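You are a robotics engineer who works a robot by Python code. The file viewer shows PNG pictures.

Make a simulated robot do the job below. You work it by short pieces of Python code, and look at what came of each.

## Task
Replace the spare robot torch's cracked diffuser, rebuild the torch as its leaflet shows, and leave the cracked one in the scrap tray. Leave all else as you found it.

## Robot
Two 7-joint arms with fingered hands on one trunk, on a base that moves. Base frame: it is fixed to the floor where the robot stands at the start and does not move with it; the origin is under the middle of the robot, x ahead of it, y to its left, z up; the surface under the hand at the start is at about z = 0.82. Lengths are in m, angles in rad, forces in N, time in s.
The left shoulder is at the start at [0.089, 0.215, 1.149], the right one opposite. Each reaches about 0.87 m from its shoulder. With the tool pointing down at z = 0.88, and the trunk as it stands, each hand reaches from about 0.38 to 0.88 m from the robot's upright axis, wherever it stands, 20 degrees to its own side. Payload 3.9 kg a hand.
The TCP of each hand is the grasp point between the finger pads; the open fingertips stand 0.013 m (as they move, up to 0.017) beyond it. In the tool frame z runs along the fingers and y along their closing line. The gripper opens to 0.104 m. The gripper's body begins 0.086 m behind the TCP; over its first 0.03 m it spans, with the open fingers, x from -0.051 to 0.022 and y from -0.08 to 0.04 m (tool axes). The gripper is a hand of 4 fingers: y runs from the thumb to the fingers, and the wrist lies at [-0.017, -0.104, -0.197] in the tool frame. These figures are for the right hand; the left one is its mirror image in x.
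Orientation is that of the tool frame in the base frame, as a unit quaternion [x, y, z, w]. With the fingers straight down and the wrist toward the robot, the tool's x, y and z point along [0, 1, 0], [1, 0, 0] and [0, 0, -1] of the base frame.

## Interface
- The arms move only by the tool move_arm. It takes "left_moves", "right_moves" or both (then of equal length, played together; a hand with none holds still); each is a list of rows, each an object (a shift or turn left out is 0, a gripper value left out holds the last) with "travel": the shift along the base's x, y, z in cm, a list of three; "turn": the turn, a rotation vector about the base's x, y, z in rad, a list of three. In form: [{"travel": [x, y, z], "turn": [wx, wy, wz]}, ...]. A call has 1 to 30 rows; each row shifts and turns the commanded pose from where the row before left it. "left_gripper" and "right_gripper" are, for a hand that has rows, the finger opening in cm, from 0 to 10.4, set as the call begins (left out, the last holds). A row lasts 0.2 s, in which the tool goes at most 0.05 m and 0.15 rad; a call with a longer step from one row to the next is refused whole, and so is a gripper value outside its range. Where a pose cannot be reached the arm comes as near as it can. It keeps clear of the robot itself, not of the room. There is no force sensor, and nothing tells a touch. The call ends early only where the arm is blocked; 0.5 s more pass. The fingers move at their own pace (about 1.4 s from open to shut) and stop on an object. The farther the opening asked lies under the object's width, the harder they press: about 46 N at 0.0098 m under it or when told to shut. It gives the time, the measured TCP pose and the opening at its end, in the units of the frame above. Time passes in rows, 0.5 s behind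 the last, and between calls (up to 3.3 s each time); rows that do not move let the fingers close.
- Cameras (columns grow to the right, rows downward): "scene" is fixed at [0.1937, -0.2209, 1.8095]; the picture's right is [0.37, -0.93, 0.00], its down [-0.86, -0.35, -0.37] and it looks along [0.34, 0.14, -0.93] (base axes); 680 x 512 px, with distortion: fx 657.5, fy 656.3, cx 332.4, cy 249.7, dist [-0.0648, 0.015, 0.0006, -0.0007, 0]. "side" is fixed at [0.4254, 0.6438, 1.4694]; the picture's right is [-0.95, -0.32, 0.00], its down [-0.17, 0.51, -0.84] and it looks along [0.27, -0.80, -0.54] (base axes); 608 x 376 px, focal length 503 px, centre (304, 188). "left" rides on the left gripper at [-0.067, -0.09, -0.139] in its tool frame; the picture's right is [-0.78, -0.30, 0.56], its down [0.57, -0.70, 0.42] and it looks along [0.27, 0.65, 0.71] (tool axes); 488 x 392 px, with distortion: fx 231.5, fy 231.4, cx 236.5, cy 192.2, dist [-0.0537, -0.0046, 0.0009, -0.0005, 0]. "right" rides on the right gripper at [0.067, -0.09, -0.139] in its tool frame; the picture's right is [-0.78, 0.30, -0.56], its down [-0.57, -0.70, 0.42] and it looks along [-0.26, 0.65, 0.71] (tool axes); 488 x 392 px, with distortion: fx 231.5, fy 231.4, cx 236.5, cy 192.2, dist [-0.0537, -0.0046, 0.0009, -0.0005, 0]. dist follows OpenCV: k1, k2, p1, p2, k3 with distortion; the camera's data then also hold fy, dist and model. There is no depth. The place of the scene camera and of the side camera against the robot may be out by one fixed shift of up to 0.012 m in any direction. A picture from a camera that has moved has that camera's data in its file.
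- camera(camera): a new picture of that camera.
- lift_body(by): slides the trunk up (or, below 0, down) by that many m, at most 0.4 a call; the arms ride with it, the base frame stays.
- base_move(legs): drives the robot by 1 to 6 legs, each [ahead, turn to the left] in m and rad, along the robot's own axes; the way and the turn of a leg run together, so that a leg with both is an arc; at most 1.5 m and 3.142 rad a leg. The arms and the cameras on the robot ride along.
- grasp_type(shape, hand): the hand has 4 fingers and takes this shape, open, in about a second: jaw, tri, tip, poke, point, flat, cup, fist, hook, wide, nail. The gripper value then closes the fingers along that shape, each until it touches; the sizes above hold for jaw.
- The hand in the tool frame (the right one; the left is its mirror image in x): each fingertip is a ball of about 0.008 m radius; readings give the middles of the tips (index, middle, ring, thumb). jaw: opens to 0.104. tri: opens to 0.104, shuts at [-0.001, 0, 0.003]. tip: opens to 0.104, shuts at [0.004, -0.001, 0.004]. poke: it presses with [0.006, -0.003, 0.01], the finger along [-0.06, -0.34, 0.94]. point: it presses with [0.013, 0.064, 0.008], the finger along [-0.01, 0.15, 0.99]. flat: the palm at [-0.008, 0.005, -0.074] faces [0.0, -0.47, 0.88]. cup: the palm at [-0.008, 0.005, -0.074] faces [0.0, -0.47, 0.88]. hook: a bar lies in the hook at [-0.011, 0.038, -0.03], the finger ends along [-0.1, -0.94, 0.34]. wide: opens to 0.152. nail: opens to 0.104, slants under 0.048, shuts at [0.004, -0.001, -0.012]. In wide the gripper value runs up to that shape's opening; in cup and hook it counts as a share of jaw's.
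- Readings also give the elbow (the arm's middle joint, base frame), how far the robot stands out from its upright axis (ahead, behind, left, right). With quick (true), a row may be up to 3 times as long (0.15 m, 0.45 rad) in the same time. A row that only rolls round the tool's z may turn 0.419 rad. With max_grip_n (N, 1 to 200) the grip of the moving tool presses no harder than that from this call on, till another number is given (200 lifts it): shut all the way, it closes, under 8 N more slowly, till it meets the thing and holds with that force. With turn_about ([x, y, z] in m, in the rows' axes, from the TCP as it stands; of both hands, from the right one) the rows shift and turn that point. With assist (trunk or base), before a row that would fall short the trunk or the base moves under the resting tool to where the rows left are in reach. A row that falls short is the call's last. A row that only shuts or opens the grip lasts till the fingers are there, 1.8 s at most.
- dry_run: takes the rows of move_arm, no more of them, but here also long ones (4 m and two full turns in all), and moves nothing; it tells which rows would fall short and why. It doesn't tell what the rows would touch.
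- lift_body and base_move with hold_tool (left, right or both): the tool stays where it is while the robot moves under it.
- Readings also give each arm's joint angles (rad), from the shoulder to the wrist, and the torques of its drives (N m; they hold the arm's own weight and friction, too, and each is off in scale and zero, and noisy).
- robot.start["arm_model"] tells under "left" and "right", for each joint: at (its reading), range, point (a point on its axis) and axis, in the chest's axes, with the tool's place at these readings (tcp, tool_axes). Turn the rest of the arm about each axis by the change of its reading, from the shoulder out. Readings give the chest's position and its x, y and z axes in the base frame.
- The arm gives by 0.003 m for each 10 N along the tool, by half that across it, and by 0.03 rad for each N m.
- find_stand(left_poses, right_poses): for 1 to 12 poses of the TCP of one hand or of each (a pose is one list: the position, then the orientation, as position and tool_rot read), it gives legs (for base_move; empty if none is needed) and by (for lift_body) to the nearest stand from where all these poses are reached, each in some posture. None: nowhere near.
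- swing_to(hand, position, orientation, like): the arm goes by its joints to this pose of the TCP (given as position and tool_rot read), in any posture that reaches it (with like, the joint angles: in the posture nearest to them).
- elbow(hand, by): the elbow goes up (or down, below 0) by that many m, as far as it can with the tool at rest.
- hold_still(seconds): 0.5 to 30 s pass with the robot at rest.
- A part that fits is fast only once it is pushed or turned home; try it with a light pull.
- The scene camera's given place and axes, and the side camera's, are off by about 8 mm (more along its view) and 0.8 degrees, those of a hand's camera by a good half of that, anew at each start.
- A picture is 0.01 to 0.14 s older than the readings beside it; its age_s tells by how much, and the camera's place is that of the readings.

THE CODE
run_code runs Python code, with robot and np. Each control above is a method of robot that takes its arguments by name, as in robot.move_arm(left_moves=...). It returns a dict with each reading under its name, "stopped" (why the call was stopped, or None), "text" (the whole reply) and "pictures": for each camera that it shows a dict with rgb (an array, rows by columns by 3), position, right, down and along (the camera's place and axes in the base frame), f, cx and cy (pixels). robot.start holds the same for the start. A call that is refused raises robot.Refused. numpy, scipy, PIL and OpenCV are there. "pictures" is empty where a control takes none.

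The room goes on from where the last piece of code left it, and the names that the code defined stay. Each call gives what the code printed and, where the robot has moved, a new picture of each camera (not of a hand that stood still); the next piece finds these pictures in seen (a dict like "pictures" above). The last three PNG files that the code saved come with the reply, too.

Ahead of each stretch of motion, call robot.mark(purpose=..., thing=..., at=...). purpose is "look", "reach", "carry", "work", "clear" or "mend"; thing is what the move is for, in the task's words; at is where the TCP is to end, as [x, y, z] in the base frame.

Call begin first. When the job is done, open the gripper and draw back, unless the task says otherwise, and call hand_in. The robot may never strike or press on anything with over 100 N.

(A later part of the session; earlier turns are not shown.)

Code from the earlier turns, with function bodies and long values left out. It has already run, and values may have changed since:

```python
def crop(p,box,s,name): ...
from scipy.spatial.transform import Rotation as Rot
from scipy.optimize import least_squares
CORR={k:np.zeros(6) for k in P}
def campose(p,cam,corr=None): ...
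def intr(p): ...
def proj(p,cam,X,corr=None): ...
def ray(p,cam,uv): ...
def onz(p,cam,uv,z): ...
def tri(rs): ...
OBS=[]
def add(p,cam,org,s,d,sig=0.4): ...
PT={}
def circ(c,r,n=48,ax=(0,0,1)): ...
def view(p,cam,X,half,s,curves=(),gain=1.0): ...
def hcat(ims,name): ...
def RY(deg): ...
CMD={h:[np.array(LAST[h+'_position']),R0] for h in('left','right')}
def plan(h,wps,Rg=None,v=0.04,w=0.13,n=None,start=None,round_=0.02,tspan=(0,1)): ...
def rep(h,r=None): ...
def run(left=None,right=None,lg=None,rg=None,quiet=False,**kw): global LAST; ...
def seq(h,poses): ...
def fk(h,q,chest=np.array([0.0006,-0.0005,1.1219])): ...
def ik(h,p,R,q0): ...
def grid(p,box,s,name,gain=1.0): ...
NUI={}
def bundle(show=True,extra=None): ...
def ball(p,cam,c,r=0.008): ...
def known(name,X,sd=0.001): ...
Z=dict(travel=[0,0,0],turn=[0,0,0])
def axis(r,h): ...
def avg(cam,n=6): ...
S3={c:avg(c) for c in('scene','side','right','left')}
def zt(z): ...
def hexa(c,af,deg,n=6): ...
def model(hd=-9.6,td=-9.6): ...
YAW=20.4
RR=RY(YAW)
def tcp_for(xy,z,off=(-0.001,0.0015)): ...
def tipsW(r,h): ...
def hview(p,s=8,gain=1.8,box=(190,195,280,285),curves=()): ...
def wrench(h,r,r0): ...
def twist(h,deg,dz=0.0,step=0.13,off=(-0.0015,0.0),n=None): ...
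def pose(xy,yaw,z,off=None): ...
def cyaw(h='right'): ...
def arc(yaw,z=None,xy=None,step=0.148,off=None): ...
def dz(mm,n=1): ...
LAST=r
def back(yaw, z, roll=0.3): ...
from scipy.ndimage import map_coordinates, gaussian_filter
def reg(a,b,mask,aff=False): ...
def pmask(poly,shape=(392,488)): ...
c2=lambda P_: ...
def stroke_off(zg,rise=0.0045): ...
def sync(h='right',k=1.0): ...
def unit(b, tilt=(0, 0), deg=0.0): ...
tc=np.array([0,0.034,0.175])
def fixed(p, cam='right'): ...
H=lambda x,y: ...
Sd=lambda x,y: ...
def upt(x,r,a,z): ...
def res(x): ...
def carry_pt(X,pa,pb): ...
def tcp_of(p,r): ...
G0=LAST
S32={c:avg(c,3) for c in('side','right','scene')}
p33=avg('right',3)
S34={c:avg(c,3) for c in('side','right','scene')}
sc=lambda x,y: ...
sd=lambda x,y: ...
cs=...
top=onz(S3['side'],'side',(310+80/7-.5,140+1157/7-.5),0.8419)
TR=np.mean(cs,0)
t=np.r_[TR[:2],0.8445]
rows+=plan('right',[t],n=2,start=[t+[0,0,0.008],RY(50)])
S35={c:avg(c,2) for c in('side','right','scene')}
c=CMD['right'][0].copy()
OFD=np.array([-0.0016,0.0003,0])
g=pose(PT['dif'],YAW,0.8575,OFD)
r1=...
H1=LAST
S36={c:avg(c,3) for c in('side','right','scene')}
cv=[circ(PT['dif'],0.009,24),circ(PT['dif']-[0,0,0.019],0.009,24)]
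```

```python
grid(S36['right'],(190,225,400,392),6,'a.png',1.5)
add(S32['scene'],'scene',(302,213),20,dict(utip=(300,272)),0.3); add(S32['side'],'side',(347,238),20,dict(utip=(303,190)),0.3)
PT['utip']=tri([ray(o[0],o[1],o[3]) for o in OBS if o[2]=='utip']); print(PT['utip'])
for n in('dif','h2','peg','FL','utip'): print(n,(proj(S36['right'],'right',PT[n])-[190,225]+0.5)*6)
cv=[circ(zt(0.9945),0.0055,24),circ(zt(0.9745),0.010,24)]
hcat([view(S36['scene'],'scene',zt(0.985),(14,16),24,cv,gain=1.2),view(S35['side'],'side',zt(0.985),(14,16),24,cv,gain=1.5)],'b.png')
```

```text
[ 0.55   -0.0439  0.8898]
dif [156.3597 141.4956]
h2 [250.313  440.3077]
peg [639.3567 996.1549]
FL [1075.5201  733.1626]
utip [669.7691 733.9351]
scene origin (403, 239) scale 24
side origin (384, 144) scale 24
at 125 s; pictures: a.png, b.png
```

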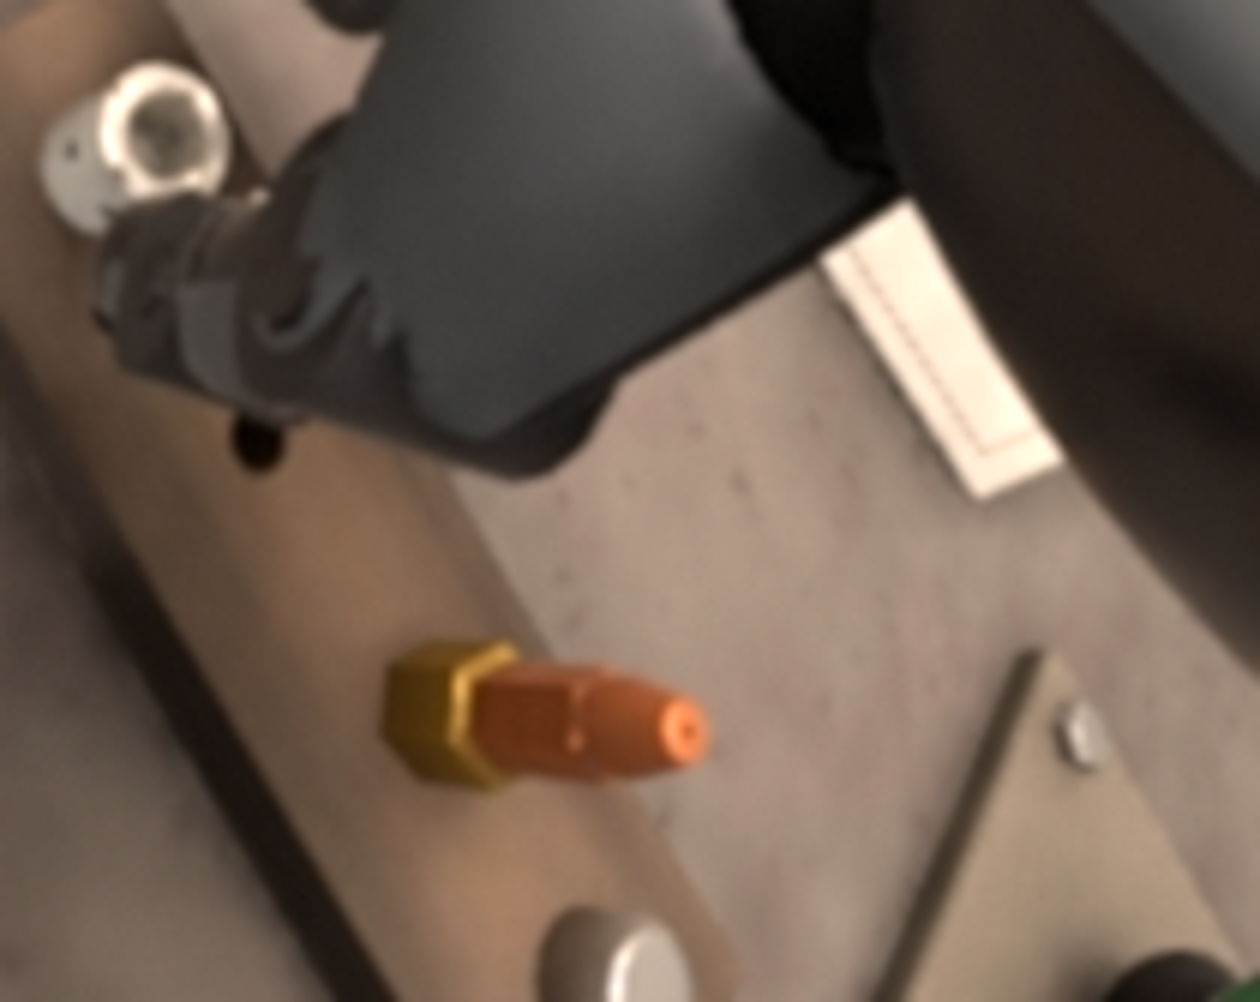

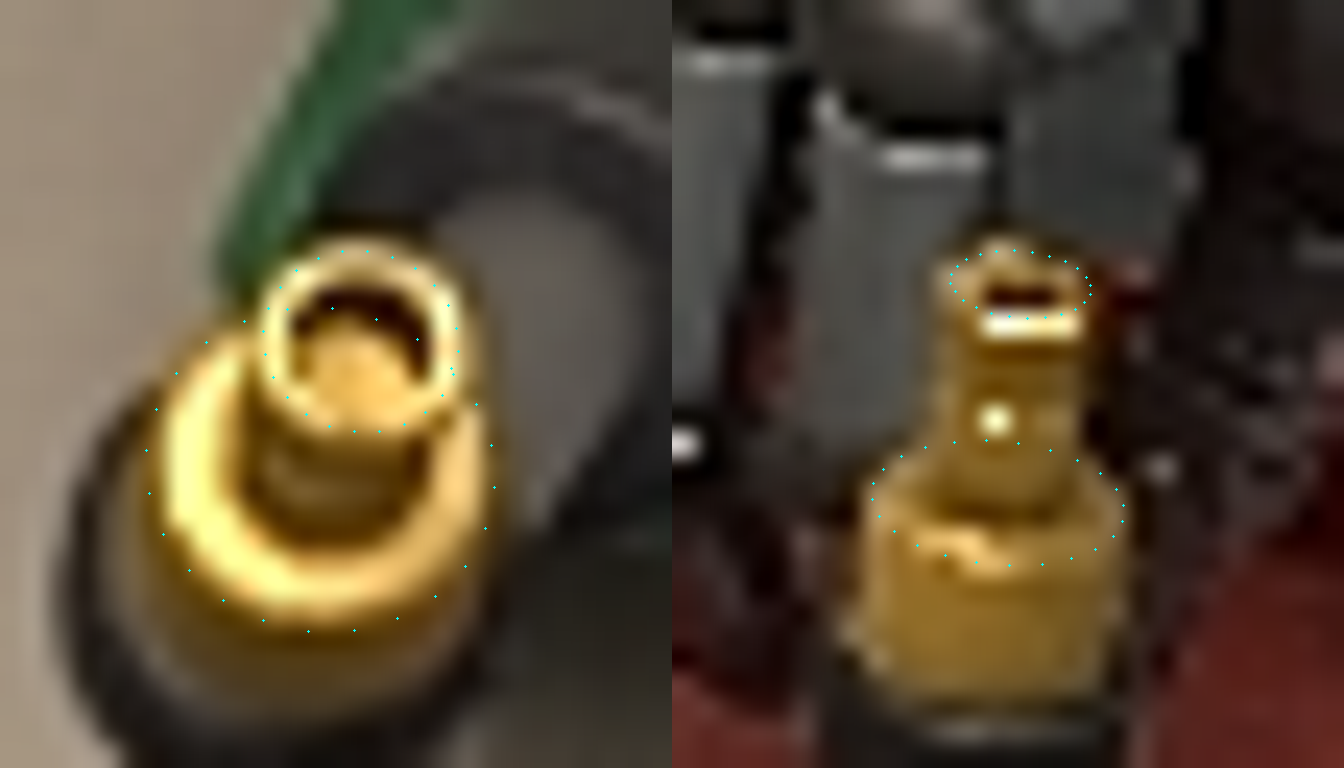

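```python
add(S36['right'],'right',(190,225),6,dict(dif=(165,133),h2=(258,440),FL=(1082,734),utip=(683,731)),0.3)
add(S36['scene'],'scene',(403,239),24,dict(neck=(361,341)),0.2)
add(S35['side'],'side',(384,144),24,dict(neck=(1016-672,287)),0.3)
add(S32['right'],'right',(190,195),10,dict(neck=(467,425)),0.3)
bundle(False); print({k:PT[k] for k in('dif','neck','utip','tip','h1')},NUI[id(S36['right'])])
# tool pose that belongs to a (corrected) hand picture
def tool_of(p,r):
    t0,Rc0=campose(p,'right'); t1,Rc1=campose(fixed(p),'right'); D=Rc1@Rc0.T
    return t1+D@(np.array(r['right_position'])-t0), Rot.from_matrix(D)*Rot.from_quat(r['right_tool_rot'])
pt,Rt=tool_of(S36['right'],H1); print('tcp',pt,'dif in tool',Rt.inv().apply(PT['dif']-pt),(Rt*RR.inv()).as_rotvec())
pt0,Rt0=tool_of(S32['right'],G0); print('old dif in tool',Rt0.inv().apply(PT['neck']-pt0))
```

```text
{'dif': array([0.5645, 0.0456, 0.8608]), 'neck': array([ 0.5219, -0.2058,  0.9942]), 'utip': array([ 0.5502, -0.044 ,  0.8901]), 'tip': array([ 0.5218, -0.2058,  1.0433]), 'h1': array([ 0.5494, -0.0432,  0.8421])} [-0.0008  0.0006  0.0004  0.0015  0.     -0.0009]
tcp [0.563  0.0469 0.8833] dif in tool [-0.0017  0.001   0.0225] [-0.0031  0.0013  0.0081]
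old dif in tool [-0.0016  0.0012 -0.0036]
at 125 s; pictures: none, as the robot has not moved
```

```python
c=CMD['right'][0].copy()
run(right=plan('right',[c+[0,0,-0.026]],n=4))
I0=LAST; p37=avg('right',3)
run(right=[Z],rg=0,max_grip_n=12)
I1=LAST; axis(LAST,'right'); p38=avg('right',3); s38=avg('side',3)
hcat([hview(p,box=(200,205,260,265),s=9,gain=1.4) for p in (p37,p38,p33)],'a.png')
hcat([view(s38,'side',PT['dif'],(22,22),18,gain=1.6)],'b.png')
```

```text
right t 126.1 pos [0.5645 0.0471 0.8604] err mm [1.3 0.2 0.9] rot err [-0.0016  0.0011  0.0038] w 0.0329 stopped None
   tips [[0.0091, 0.024, 0.0045], [-0.0107, 0.0246, 0.0036], [-0.0298, -0.007, -0.0541], [-0.0005, -0.0246, 0.0028]] 
   q [0.73, 0.436, -1.251, 1.536, 0.265, -1.0, 1.073] tau [18.13, 1.33, 9.35, 5.64, -0.98, 0.41, 0.04] chest [0.001, -0.0005, 1.3]
right t 127.8 pos [0.5646 0.0472 0.8601] err mm [1.4 0.3 0.6] rot err [-0.0016  0.0011  0.0038] w 0.0111 stopped None
   tips [[0.008, 0.0114, 0.0049], [-0.0106, 0.0151, 0.004], [-0.03, -0.0075, -0.0587], [0.0004, -0.0143, 0.0034]] 
   q [0.73, 0.436, -1.251, 1.534, 0.265, -0.998, 1.073] tau [18.54, 0.92, 9.31, 5.47, -0.93, 0.48, 0.01] chest [0.0009, -0.0005, 1.3]
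axis in tool [-0.0038  0.0009  0.0041] dia 0.0155 base [0.5668 0.044  0.856 ]
side origin (318, 269) scale 18
at 128 s; pictures: scene, right, side, a.png, b.png
```

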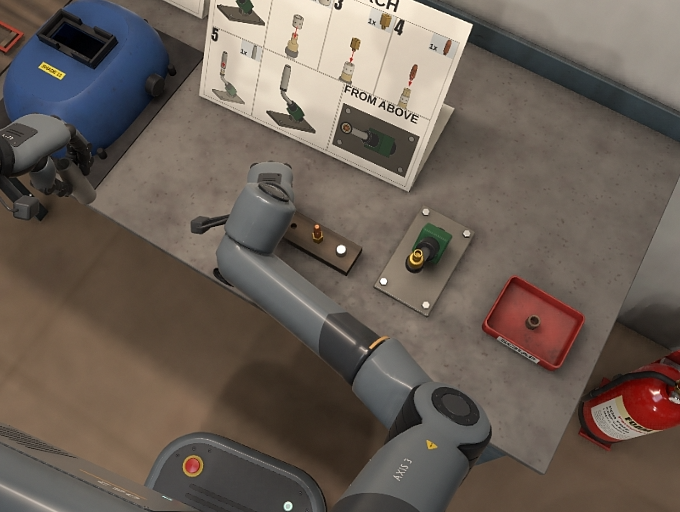

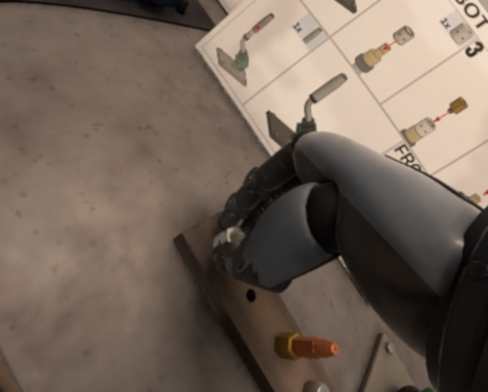

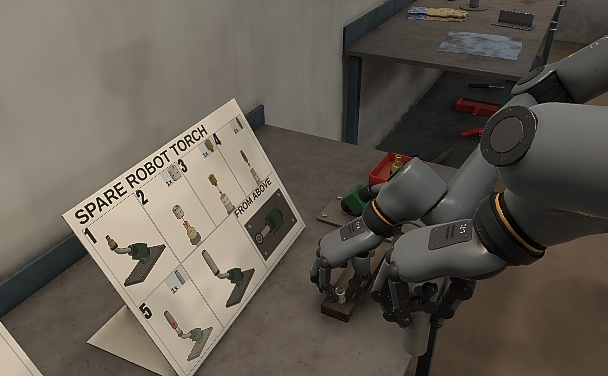

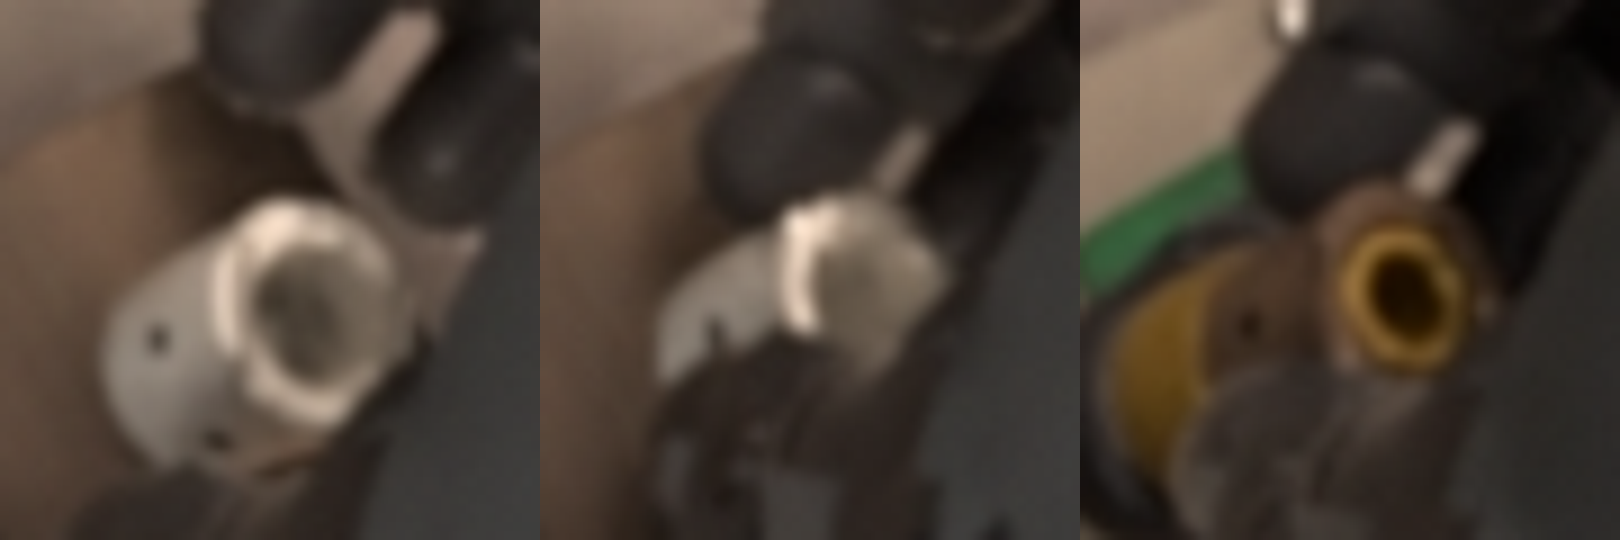

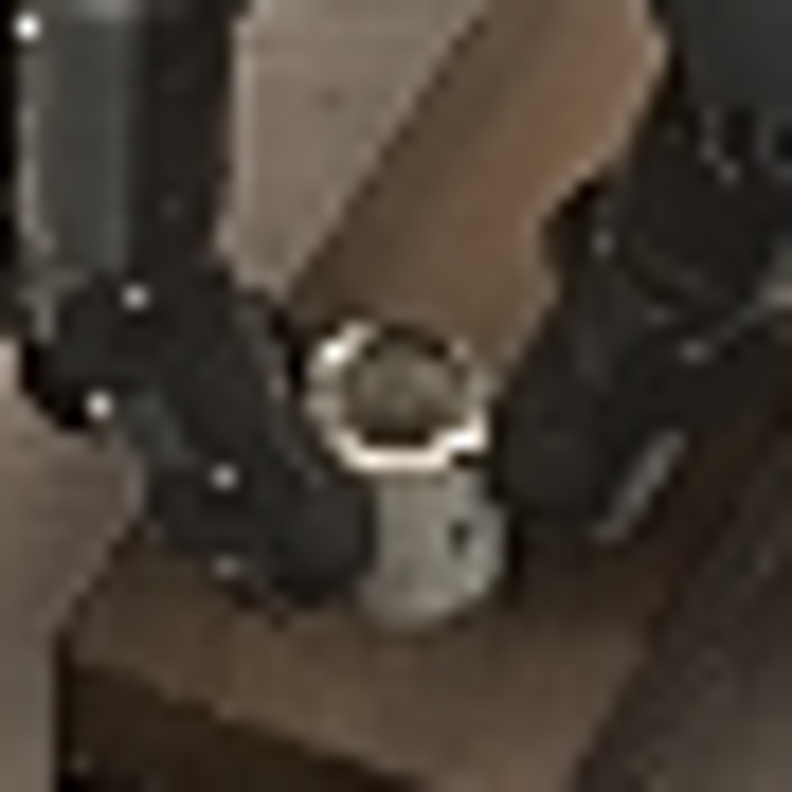

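```python
CMD['right'][0]=CMD['right'][0]+[0.0008,0.0002,0.0005]
c=CMD['right'][0].copy(); AX=PT['neck'][:2].copy(); g=pose(AX,YAW,1.021,np.array([-0.0022,0.001,0]))
robot.mark(purpose="carry",thing="new diffuser",at=(g-[0,0,0.027]).tolist())
r1=plan('right',[c+[0,0,0.02]],n=3)
r2=plan('right',[c+[0,0,0.14],np.r_[g[0]+0.008,g[1]+0.07,1.055],g+[0,0,0.025],g],start=[c+[0,0,0.02],RR],v=0.035,round_=0.07)
run(right=r1+r2)
J0=LAST; axis(LAST,'right')
S39={c:avg(c,4) for c in('side','right')}
cv=[circ(PT['neck'],0.0057,24),circ(zt(0.9745),0.0095,24)]
hcat([hview(S39['right'],box=(190,205,260,275),s=12,gain=1.5,curves=cv),view(S39['side'],'side',zt(1.0),(15,20),22,cv,gain=1.5)],'a.png')
grid(S39['right'],(60,95,240,320),5,'c.png',1.4)
for n in('h2','peg','FL','NL','NR','utip'): print(n,(proj(S39['right'],'right',PT[n])-[60,95]+0.5)*5)
```

```text
right t 131.6 pos [ 0.5198 -0.2007  1.0199] err mm [-0.4  3.4 -1.1] rot err [-0.0016  0.0011  0.0066] w 0.0106 stopped None
   tips [[0.008, 0.0114, 0.0049], [-0.0115, 0.0138, 0.0033], [-0.0289, -0.0054, -0.0646], [0.0004, -0.0143, 0.0034]] 
   q [0.41, 1.304, -0.714, 2.276, 0.766, -0.983, 0.766] tau [12.98, 10.34, 10.63, 2.51, -0.94, 0.59, 0.03] chest [0.0012, -0.0006, 1.3004]
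axis in tool [-0.0032  0.0007  0.0039] dia 0.0149 base [ 0.5216 -0.2034  1.016 ]
side origin (383, 133) scale 22
h2 [153.503  248.6958]
peg [303.7078 500.7541]
FL [786.0911 595.1123]
NL [410.9371 797.0839]
NR [ 551.0903 1050.1991]
utip [253.8893 289.6415]
at 132 s; pictures: scene, right, side, a.png, c.png
```

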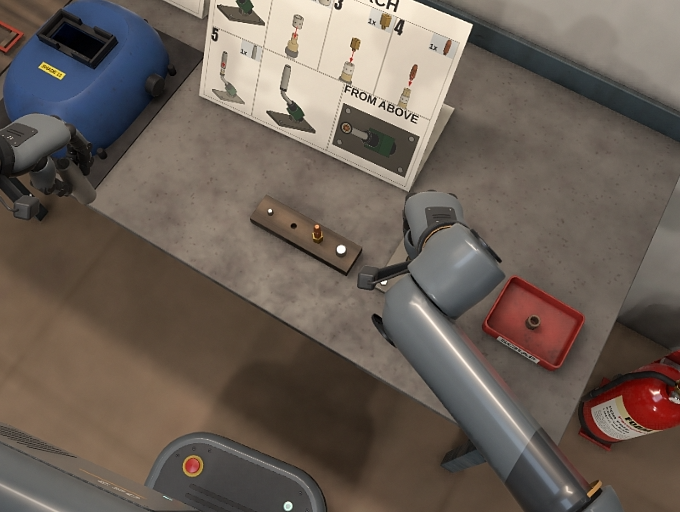

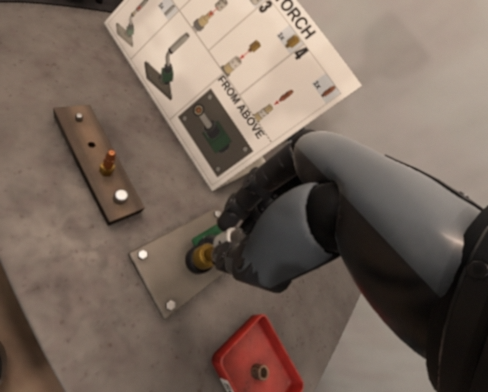

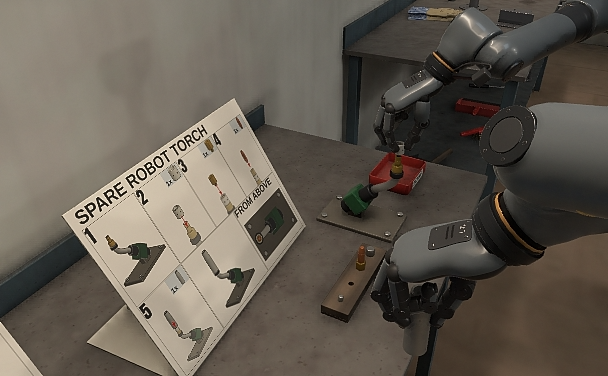

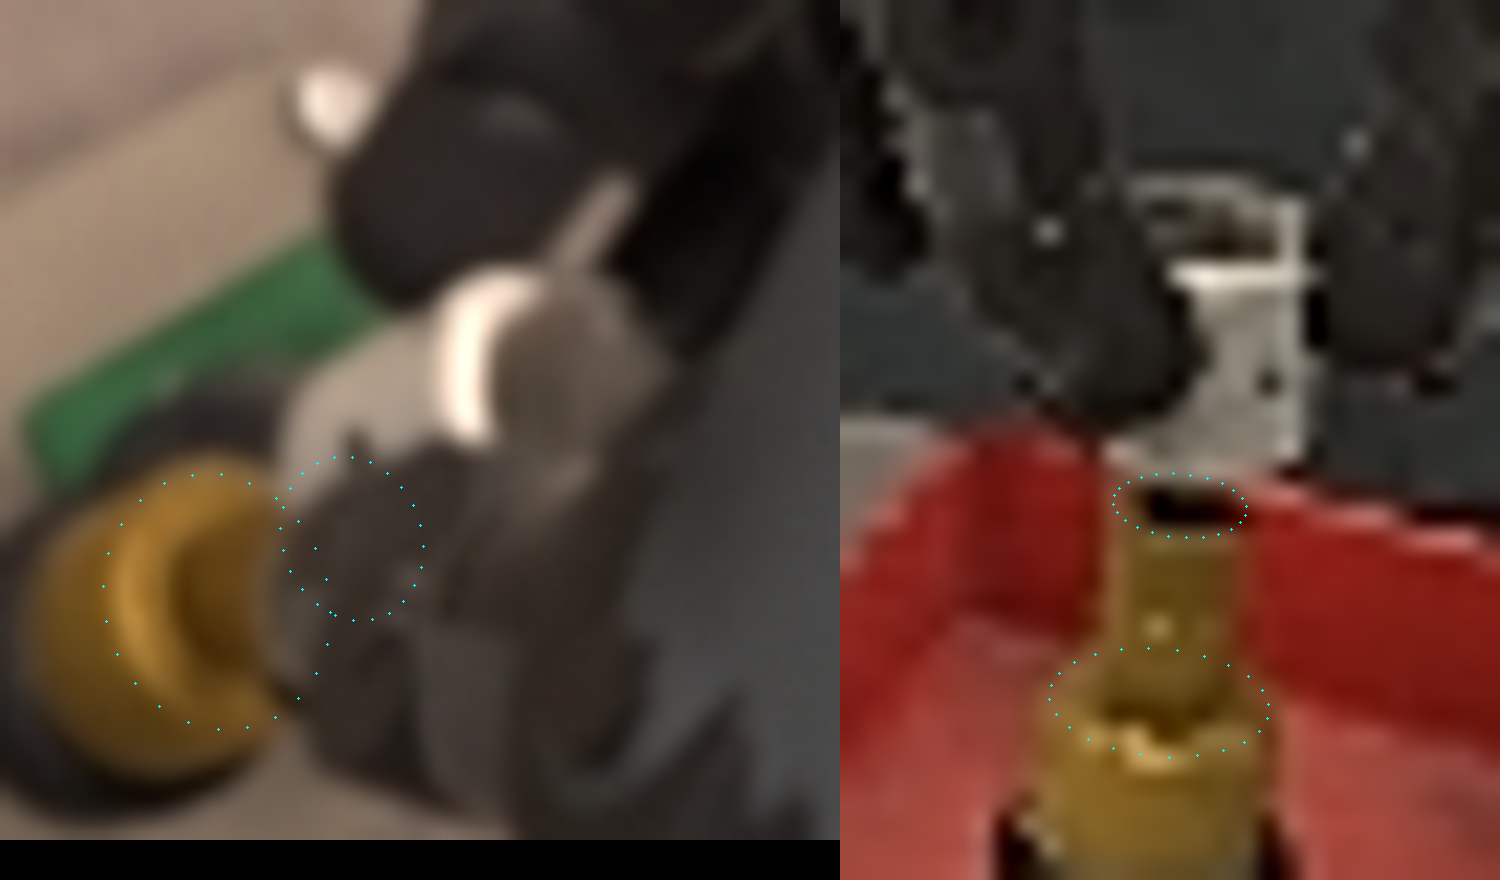

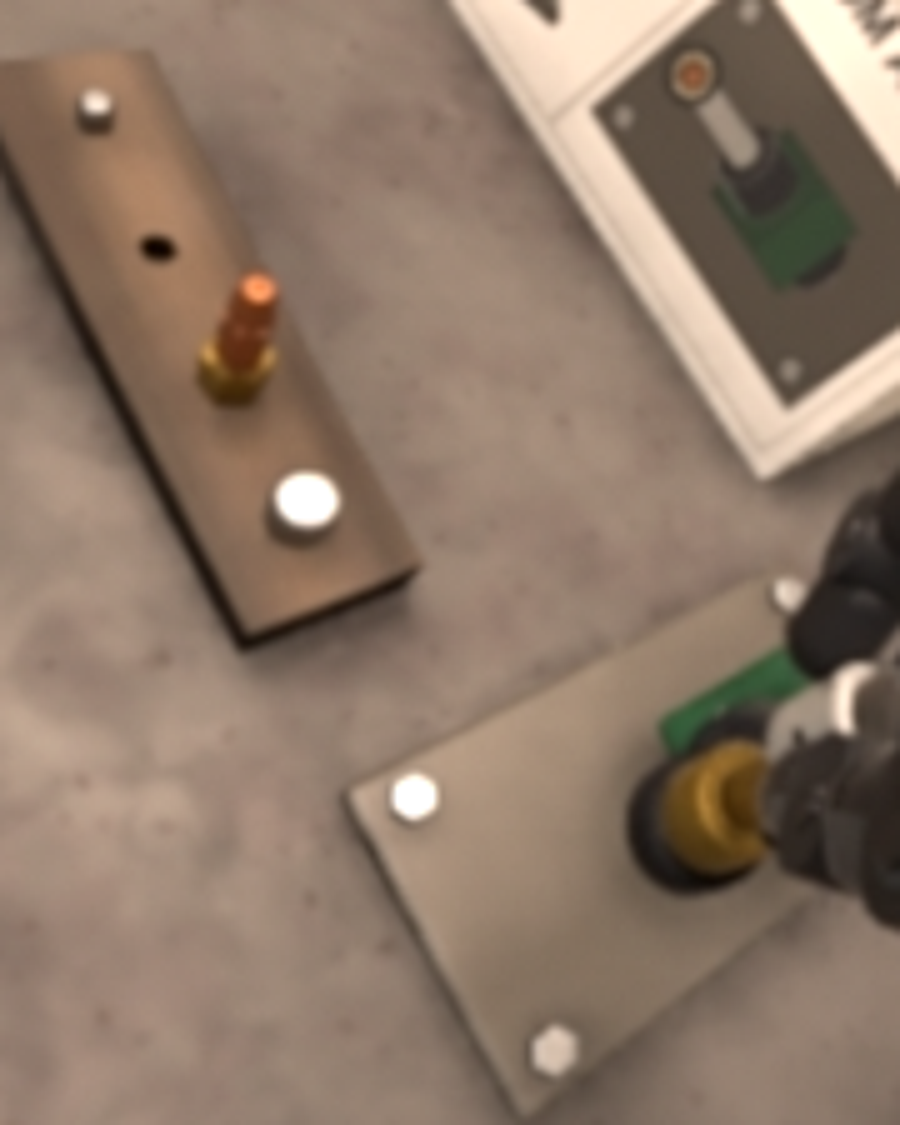

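```python
add(S39['right'],'right',(60,95),5,dict(h2=(157,248),peg=(306,501),FL=(788,594),NL=(414,797),NR=(554,1049),utip=(257,289)),0.3)
bundle(False); print(NUI[id(S39['right'])],PT['neck'])
def edge_pts(p,cam,X,Tn,rng=1.6):
    # X: 3D contour points, Tn: points a little further along the contour; returns sub-pixel edge places and normals
    img=gaussian_filter(np.sqrt(p['rgb'].astype(float)),(0.4,0.4,0)); a=proj(p,cam,X); t=proj(p,cam,Tn)-a; t/=np.linalg.norm(t,axis=1)[:,None]; n=np.c_[-t[:,1],t[:,0]]
    s=np.linspace(-rng-0.5,rng+0.5,int((2*rng+1)*10)+1); out=[];w=[]
    for ai,ni,ti in zip(a,n,t):
        pr=0
        for k in(-0.7,0,0.7):
            q=ai+np.outer(s,ni)+k*ti; pr=pr+np.stack([map_coordinates(img[...,c],[q[:,1],q[:,0]],order=1) for c in range(3)],1)/3
        g=np.linalg.norm(pr[10:]-pr[:-10],axis=1); sm=s[5:-5]; k=np.argmax(g*np.exp(-0.5*(sm/(2*rng))**2))
        m=(np.abs(sm-sm[k])<=0.6); ww=np.clip(g[m]-0.7*g[k],0,None); out.append(ai+ni*(ww@sm[m])/ww.sum()); w.append(g[k])
    return np.array(out),n,np.array(w)
def contour(p,cam,x,spec):
    # x: base centre(3), lean(2).  spec items: ('c',r,z,a0,a1) arc by angle from the camera's azimuth; ('s',r0,z0,r1,z1,side) outline
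    R=Rot.from_rotvec([x[3],x[4],0]); cpos=R.inv().apply(campose(p,cam)[0]-x[:3]); az=np.arctan2(cpos[1],cpos[0]); D=np.hypot(*cpos[:2]); A=[];B=[]
    for it in spec:
        if it[0]=='c':
            _,r,z,a0,a1=it; a=az+np.radians(np.linspace(a0,a1,max(2,int(abs(a1-a0)/12)+1)))
            A.append(np.c_[r*np.cos(a),r*np.sin(a),0*a+z]); B.append(np.c_[r*np.cos(a+.01),r*np.sin(a+.01),0*a+z])
        else:
            _,r0,z0,r1,z1,sd_=it; u=np.linspace(0,1,max(2,int(abs(z1-z0)/0.002)+1)); 
            for L,uu in((A,u),(B,u+0.01)):
                r=r0+(r1-r0)*uu; a=az+sd_*np.arccos(r/D); L.append(np.c_[r*np.cos(a),r*np.sin(a),z0+(z1-z0)*uu])
    return x[:3]+R.apply(np.concatenate(A)),x[:3]+R.apply(np.concatenate(B))
def fitcyl(views,x0,prior,its=4,rng=1.6):
    # views: (picture,cam,specfun(x),sigma px)
    x=np.array(x0,float)
    for it in range(its):
        E=[edge_pts(p,c,*contour(p,c,x,f(x)),rng=rng if it<2 else 1.0) for p,c,f,_ in views]
        def res(y): return np.concatenate([((proj(p,c,contour(p,c,y,f(y))[0])-e[0])*e[1]).sum(1)/sg for (p,c,f,sg),e in zip(views,E)]+[(y-x0)/prior])
        s=least_squares(res,x,x_scale=np.minimum(prior,1e-2),loss='soft_l1'); x=s.x
    print('fit',x,'sd',np.sqrt(np.diag(np.linalg.inv(s.jac.T@s.jac))),'rms',np.sqrt(np.mean(s.fun**2)).round(2))
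    return x
def show(views,x,name,extra=()):
    ims=[]
    for p,c,f,_ in views:
        X,Tn=contour(p,c,x,f(x)); m=X.mean(0); sp=int(np.ptp(proj(p,c,X),axis=0).max()/2+7)
        ims.append(view(p,c,m,(sp,sp),max(4,int(330/sp)),[X]+list(extra),gain=1.5))
    hcat(ims,name)
# size of the diffuser from where it stood upright
pa=fixed(S36['right'])
V=[(pa,'right',lambda x:[('c',x[5],x[6],-60,-200),('c',x[5],0,-80,30),('s',x[5],0.003,x[5],0.012,-1),('c',x[7],x[6],0,-340)],0.3),
   (S3['side'],'side',lambda x:[('c',x[5],x[6],70,290),('c',x[5],0,-80,80),('s',x[5],0.002,x[5],0.016,-1),('s',x[5],0.002,x[5],0.016,1)],0.3)]
xd=fitcyl(V,np.r_[PT['dif']-[0,0,0.019],0,0,0.009,0.019,0.006],np.array([.002,.002,.002,1e-4,1e-4,.001,.001,.001]))
show(V,xd,'a.png')
```

```text
[-0.0004  0.     -0.0001 -0.0006 -0.001  -0.    ] [ 0.5219 -0.2058  0.9941]
fit [ 0.5646  0.0455  0.842  -0.     -0.      0.0095  0.0195  0.006 ] sd [0.0001 0.0001 0.0003 0.0001 0.0001 0.0001 0.0003 0.0001] rms 1.06
right origin (191, 223) scale 15
side origin (325, 280) scale 22
at 132 s; pictures: a.png
```

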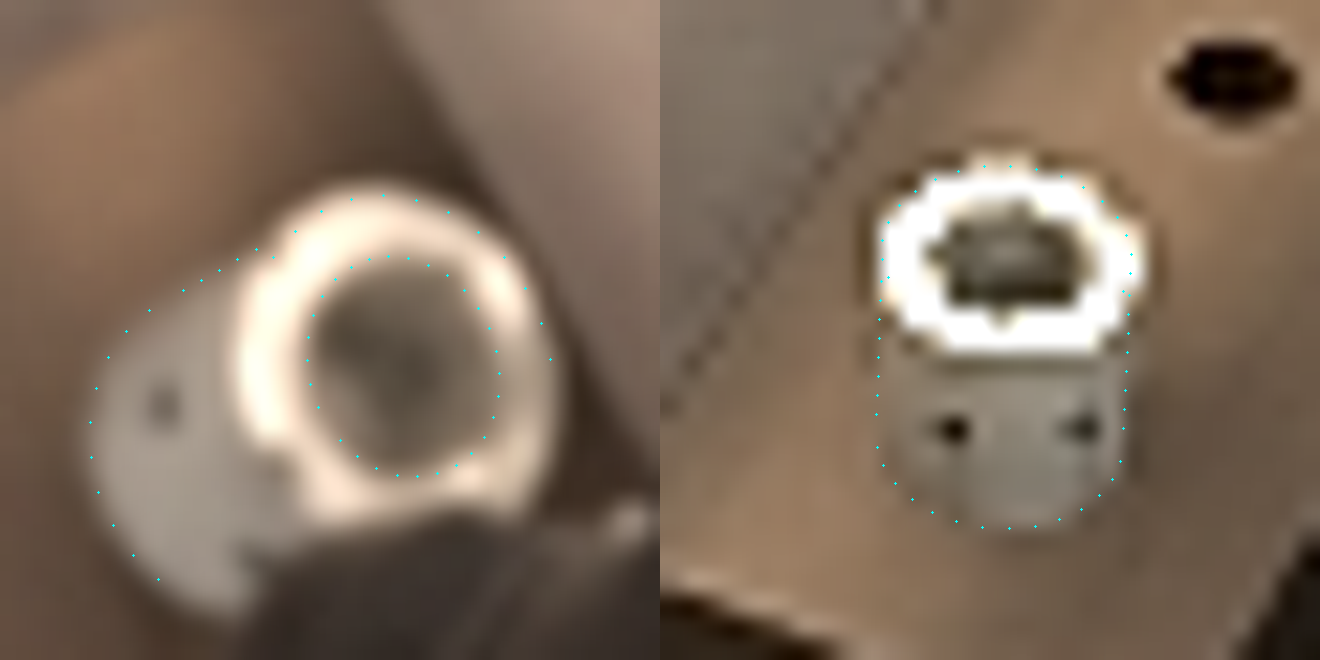

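```python
RD,HD,RB=0.0094,0.0195,0.0061
pa=fixed(S39['right'])
def dviews(pa,ps): return [(pa,'right',lambda x:[('c',RD,HD,5,-70),('c',RD,HD,-85,-150),('c',RB,HD,15,-70),('c',RD,0,-20,-80),('s',RD,0.002,RD,0.010,-1)],0.3),
   (ps,'side',lambda x:[('c',RD,HD,150,210),('c',RD,HD,0,60),('c',RD,0,-60,80),('s',RD,0.002,RD,0.008,1)],0.35)]
V=dviews(pa,S39['side'])
xd=fitcyl(V,np.r_[0.5205,-0.204,1.002,0,0.03],np.array([.003,.003,.003,.1,.1]),its=6,rng=2.0)
show(V,xd,'a.png')
def nviews(pa,ps): return [(pa,'right',lambda x:[('c',0.013,-0.021,-50,70),('c',0.0097,-0.0135,-60,60),('s',0.0097,-0.012,0.0097,-0.003,-1),('s',0.0097,-0.012,0.0097,-0.006,1)],0.3),
   (ps,'side',lambda x:[('s',0.0097,-0.011,0.0097,-0.001,-1),('s',0.0097,-0.011,0.0097,-0.001,1),('s',0.0057,0.005,0.0057,0.018,-1),('s',0.0057,0.005,0.0057,0.018,1)],0.35)]
W=nviews(pa,S39['side'])
xn=fitcyl(W,np.r_[PT['neck'][:2],0.9745,0,0],np.array([.002,.002,.0003,1e-4,1e-4]))
show(W,xn,'b.png')
```

```text
fit [ 0.5211 -0.2033  1.0033  0.0087  0.0288] sd [0.0002 0.0001 0.0003 0.0084 0.0122] rms 1.23
right origin (205, 213) scale 15
side origin (387, 135) scale 25
fit [ 0.5215 -0.2055  0.9742 -0.      0.    ] sd [0.0002 0.0002 0.0004 0.0001 0.0001] rms 1.48
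right origin (175, 241) scale 16
side origin (384, 150) scale 25
at 132 s; pictures: a.png, b.png
```

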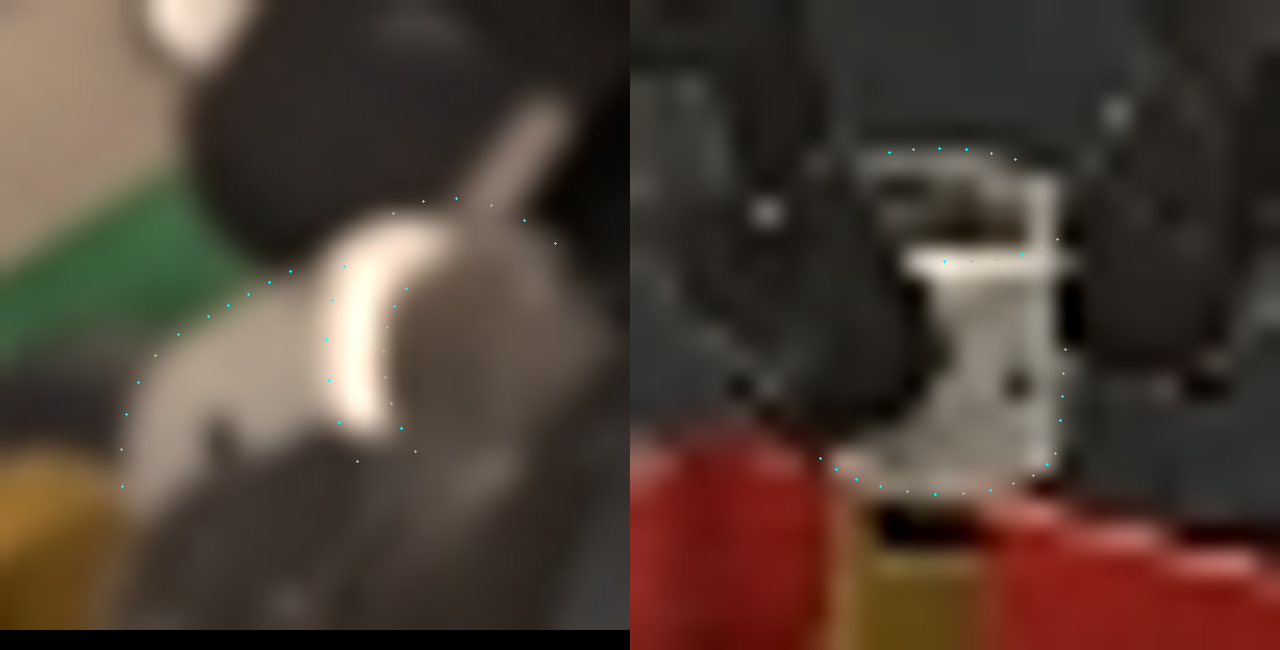

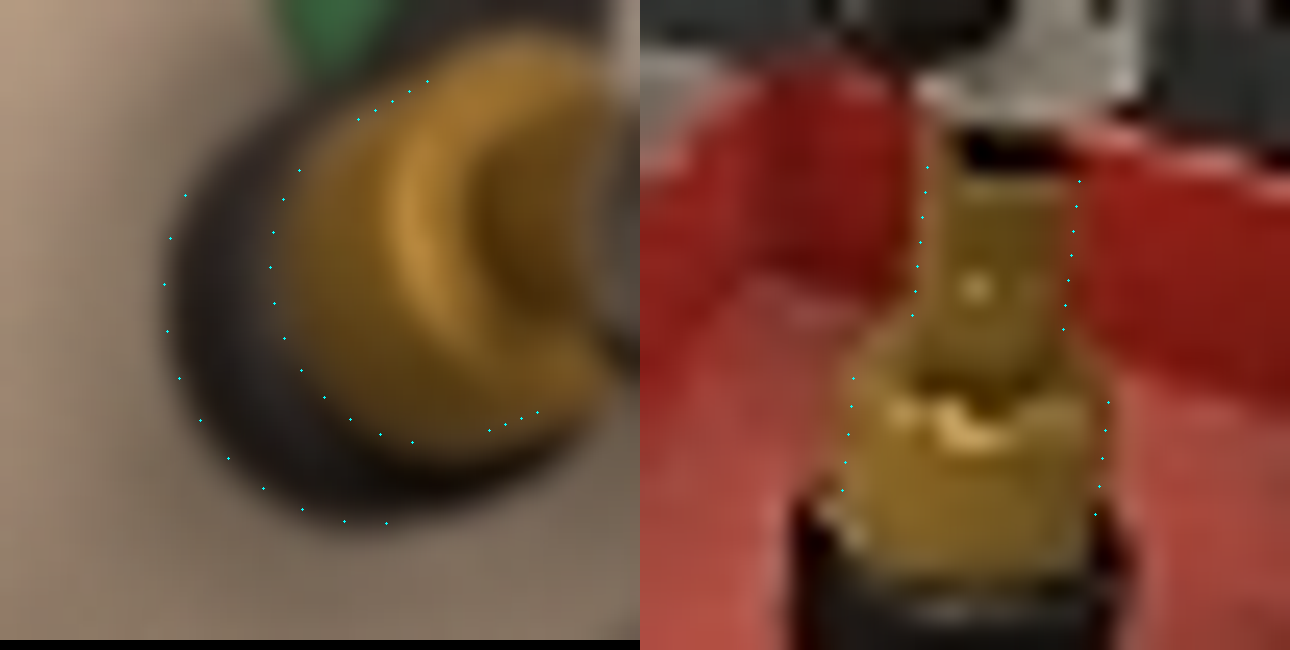

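```python
def shift(d,rv=(0,0,0),about=None,n=3,h='right'):
    d=np.array(d,float); rv=np.array(rv,float)
    if about is not None:
        l=np.array(LAST[h+'_position'])-about; d=d+Rot.from_rotvec(rv).apply(l)-l
    return [dict(travel=(d*100/n).tolist(),turn=(rv/n).tolist())]*n
run(right=shift([0.0007,-0.0025,-0.006],[-0.007,-0.026,0],xd[:3]))
J1=LAST
S40={c:avg(c,4) for c in('side','right')}
LM=('h2','peg','NL','NR','utip')
def track(pnew,pref,names=LM,w=7):
    # find the landmarks of a reference hand picture again, then refit this picture's pose
    ref={o[2]:o[3] for o in OBS if o[0] is pref}; X=[];uv=[]
    g=lambda p:gaussian_filter(np.sqrt(p['rgb'].astype(float)).mean(2),0.6)
    A,B=g(pref),g(pnew); yy,xx=np.mgrid[-w:w+1,-w:w+1]
    for n in names:
        a=ref[n]; b0=a+proj(pnew,'right',PT[n])-proj(fixed(pref),'right',PT[n])
        T_=map_coordinates(A,[yy+a[1],xx+a[0]],order=3); 
        def f(d):
            I=map_coordinates(B,[yy+b0[1]+d[1],xx+b0[0]+d[0]],order=3); return ((I-I.mean())/I.std()-(T_-T_.mean())/T_.std()).ravel()
        d=least_squares(f,np.zeros(2)).x; X.append(PT[n]); uv.append(b0+d+proj(fixed(pref),'right',PT[n])-a)
    X=np.array(X);uv=np.array(uv)
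    def f(e): return np.r_[((proj(pnew,'right',X,CORR['right']+np.r_[e[:3]-np.cross(e[3:],tc),e[3:]])-uv)/0.15).ravel(),e/np.array([.0007]*3+[.0025]*3)]
    s=least_squares(f,np.zeros(6),x_scale=1e-3); NUI[id(pnew)]=s.x; KEEP.append(pnew); print('pose fix',s.x,'rms px',(np.sqrt(np.mean(s.fun[:-6]**2))*0.15).round(2)); return fixed(pnew)
KEEP=[]
pb=track(S40['right'],S39['right'])
V=dviews(pb,S40['side']); x0=np.r_[carry_pt(xd[:3],pa,pb),xd[3:5]+[-0.007,-0.026]]; print('by hand pose',x0)
xd2=fitcyl(V,x0,np.array([.002,.002,.002,.03,.03]),its=5); show(V,xd2,'a.png',[circ(PT['neck'],0.0057,24)])
W=nviews(pb,S40['side']); xn=fitcyl(W,np.r_[PT['neck'][:2],0.9745,0,0],np.array([.002,.002,.0003,1e-4,1e-4]))
```

```text
right t 132.4 pos [ 0.5184 -0.2039  1.0157] err mm [-2.1  2.6  0.8] rot err [-0.0007  0.0045  0.0038] w 0.0106 stopped None
   tips [[0.008, 0.0114, 0.0049], [-0.0115, 0.0138, 0.0033], [-0.0289, -0.0054, -0.0646], [0.0004, -0.0143, 0.0034]] 
   q [0.379, 1.307, -0.716, 2.279, 0.712, -0.956, 0.777] tau [12.6, 10.31, 10.45, 3.11, -0.96, 0.62, 0.03] chest [0.0008, -0.0008, 1.3004]
pose fix [-0.      0.0005 -0.0008 -0.0017 -0.0019 -0.0003] rms px 0.05
by hand pose [ 0.5208 -0.2074  0.9982  0.0017  0.0028]
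fit [ 0.5205 -0.2075  0.9983 -0.0042  0.0138] sd [0.0003 0.0001 0.0003 0.0085 0.0119] rms 1.19
right origin (205, 214) scale 15
side origin (388, 137) scale 25
fit [ 0.5214 -0.2053  0.974  -0.      0.    ] sd [0.0002 0.0002 0.0004 0.0001 0.0001] rms 1.53
at 132 s; pictures: scene, right, side, a.png
```

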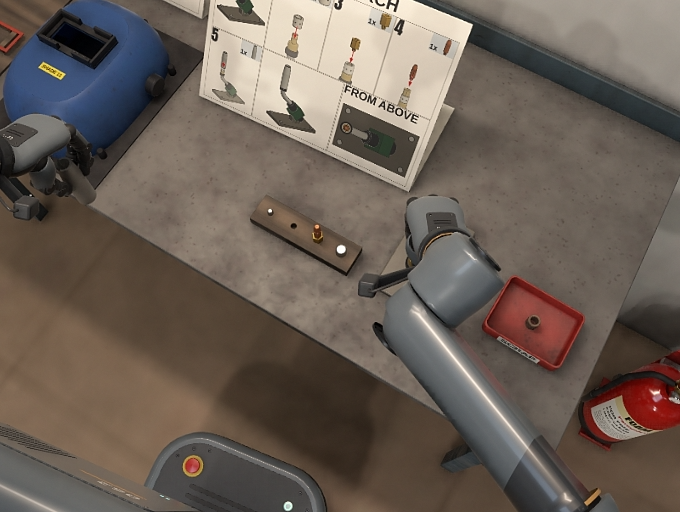

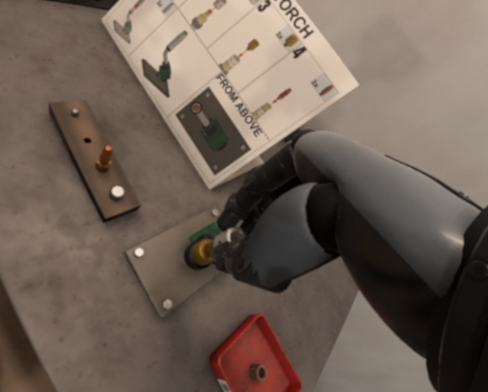

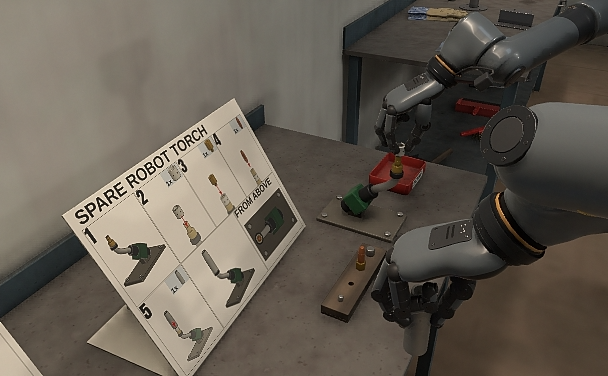

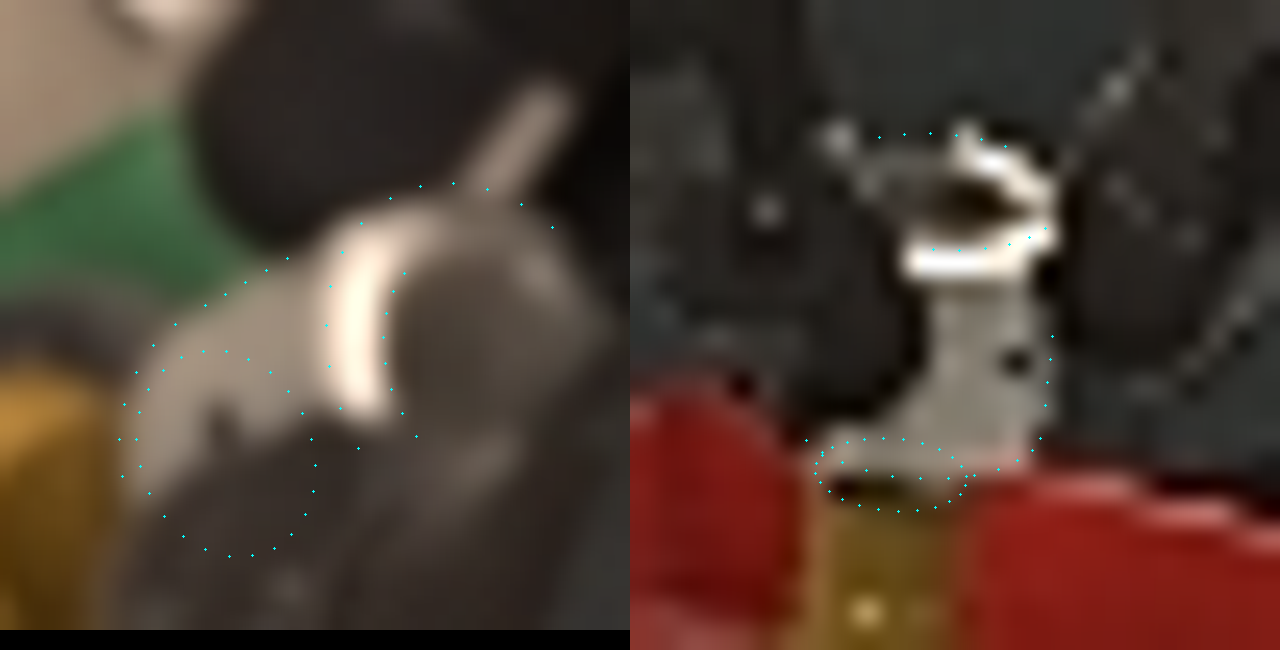

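```python
run(right=shift([0.0009,0.0016,-0.002],n=2))
J2=LAST
S41={c:avg(c,4) for c in('side','right')}
pc=track(S41['right'],S39['right'])
V=dviews(pc,S41['side']); x0=np.r_[carry_pt(xd2[:3],pb,pc),xd2[3:5]]; print('by hand pose',x0)
xd3=fitcyl(V,x0,np.array([.002,.002,.002,.03,.03]),its=5); show(V,xd3,'a.png',[circ(PT['neck'],0.0057,24)])
```

```text
right t 133.0 pos [ 0.5192 -0.2037  1.0142] err mm [-2.2  1.2  1.3] rot err [-0.0007  0.0045  0.0038] w 0.0106 stopped None
   tips [[0.008, 0.0114, 0.0049], [-0.0115, 0.0138, 0.0033], [-0.0289, -0.0054, -0.0646], [0.0004, -0.0143, 0.0034]] 
   q [0.382, 1.299, -0.721, 2.274, 0.707, -0.96, 0.778] tau [12.34, 10.43, 10.39, 2.79, -0.97, 0.64, 0.01] chest [0.001, -0.0007, 1.3004]
pose fix [-0.0003  0.0006 -0.0001 -0.0013 -0.0023 -0.0011] rms px 0.07
by hand pose [ 0.5215 -0.2058  0.9972 -0.0042  0.0138]
fit [ 0.5221 -0.2061  0.996  -0.0043  0.0256] sd [0.0003 0.0001 0.0003 0.0086 0.0121] rms 1.12
right origin (205, 214) scale 15
side origin (387, 138) scale 25
at 133 s; pictures: scene, side, a.png
```

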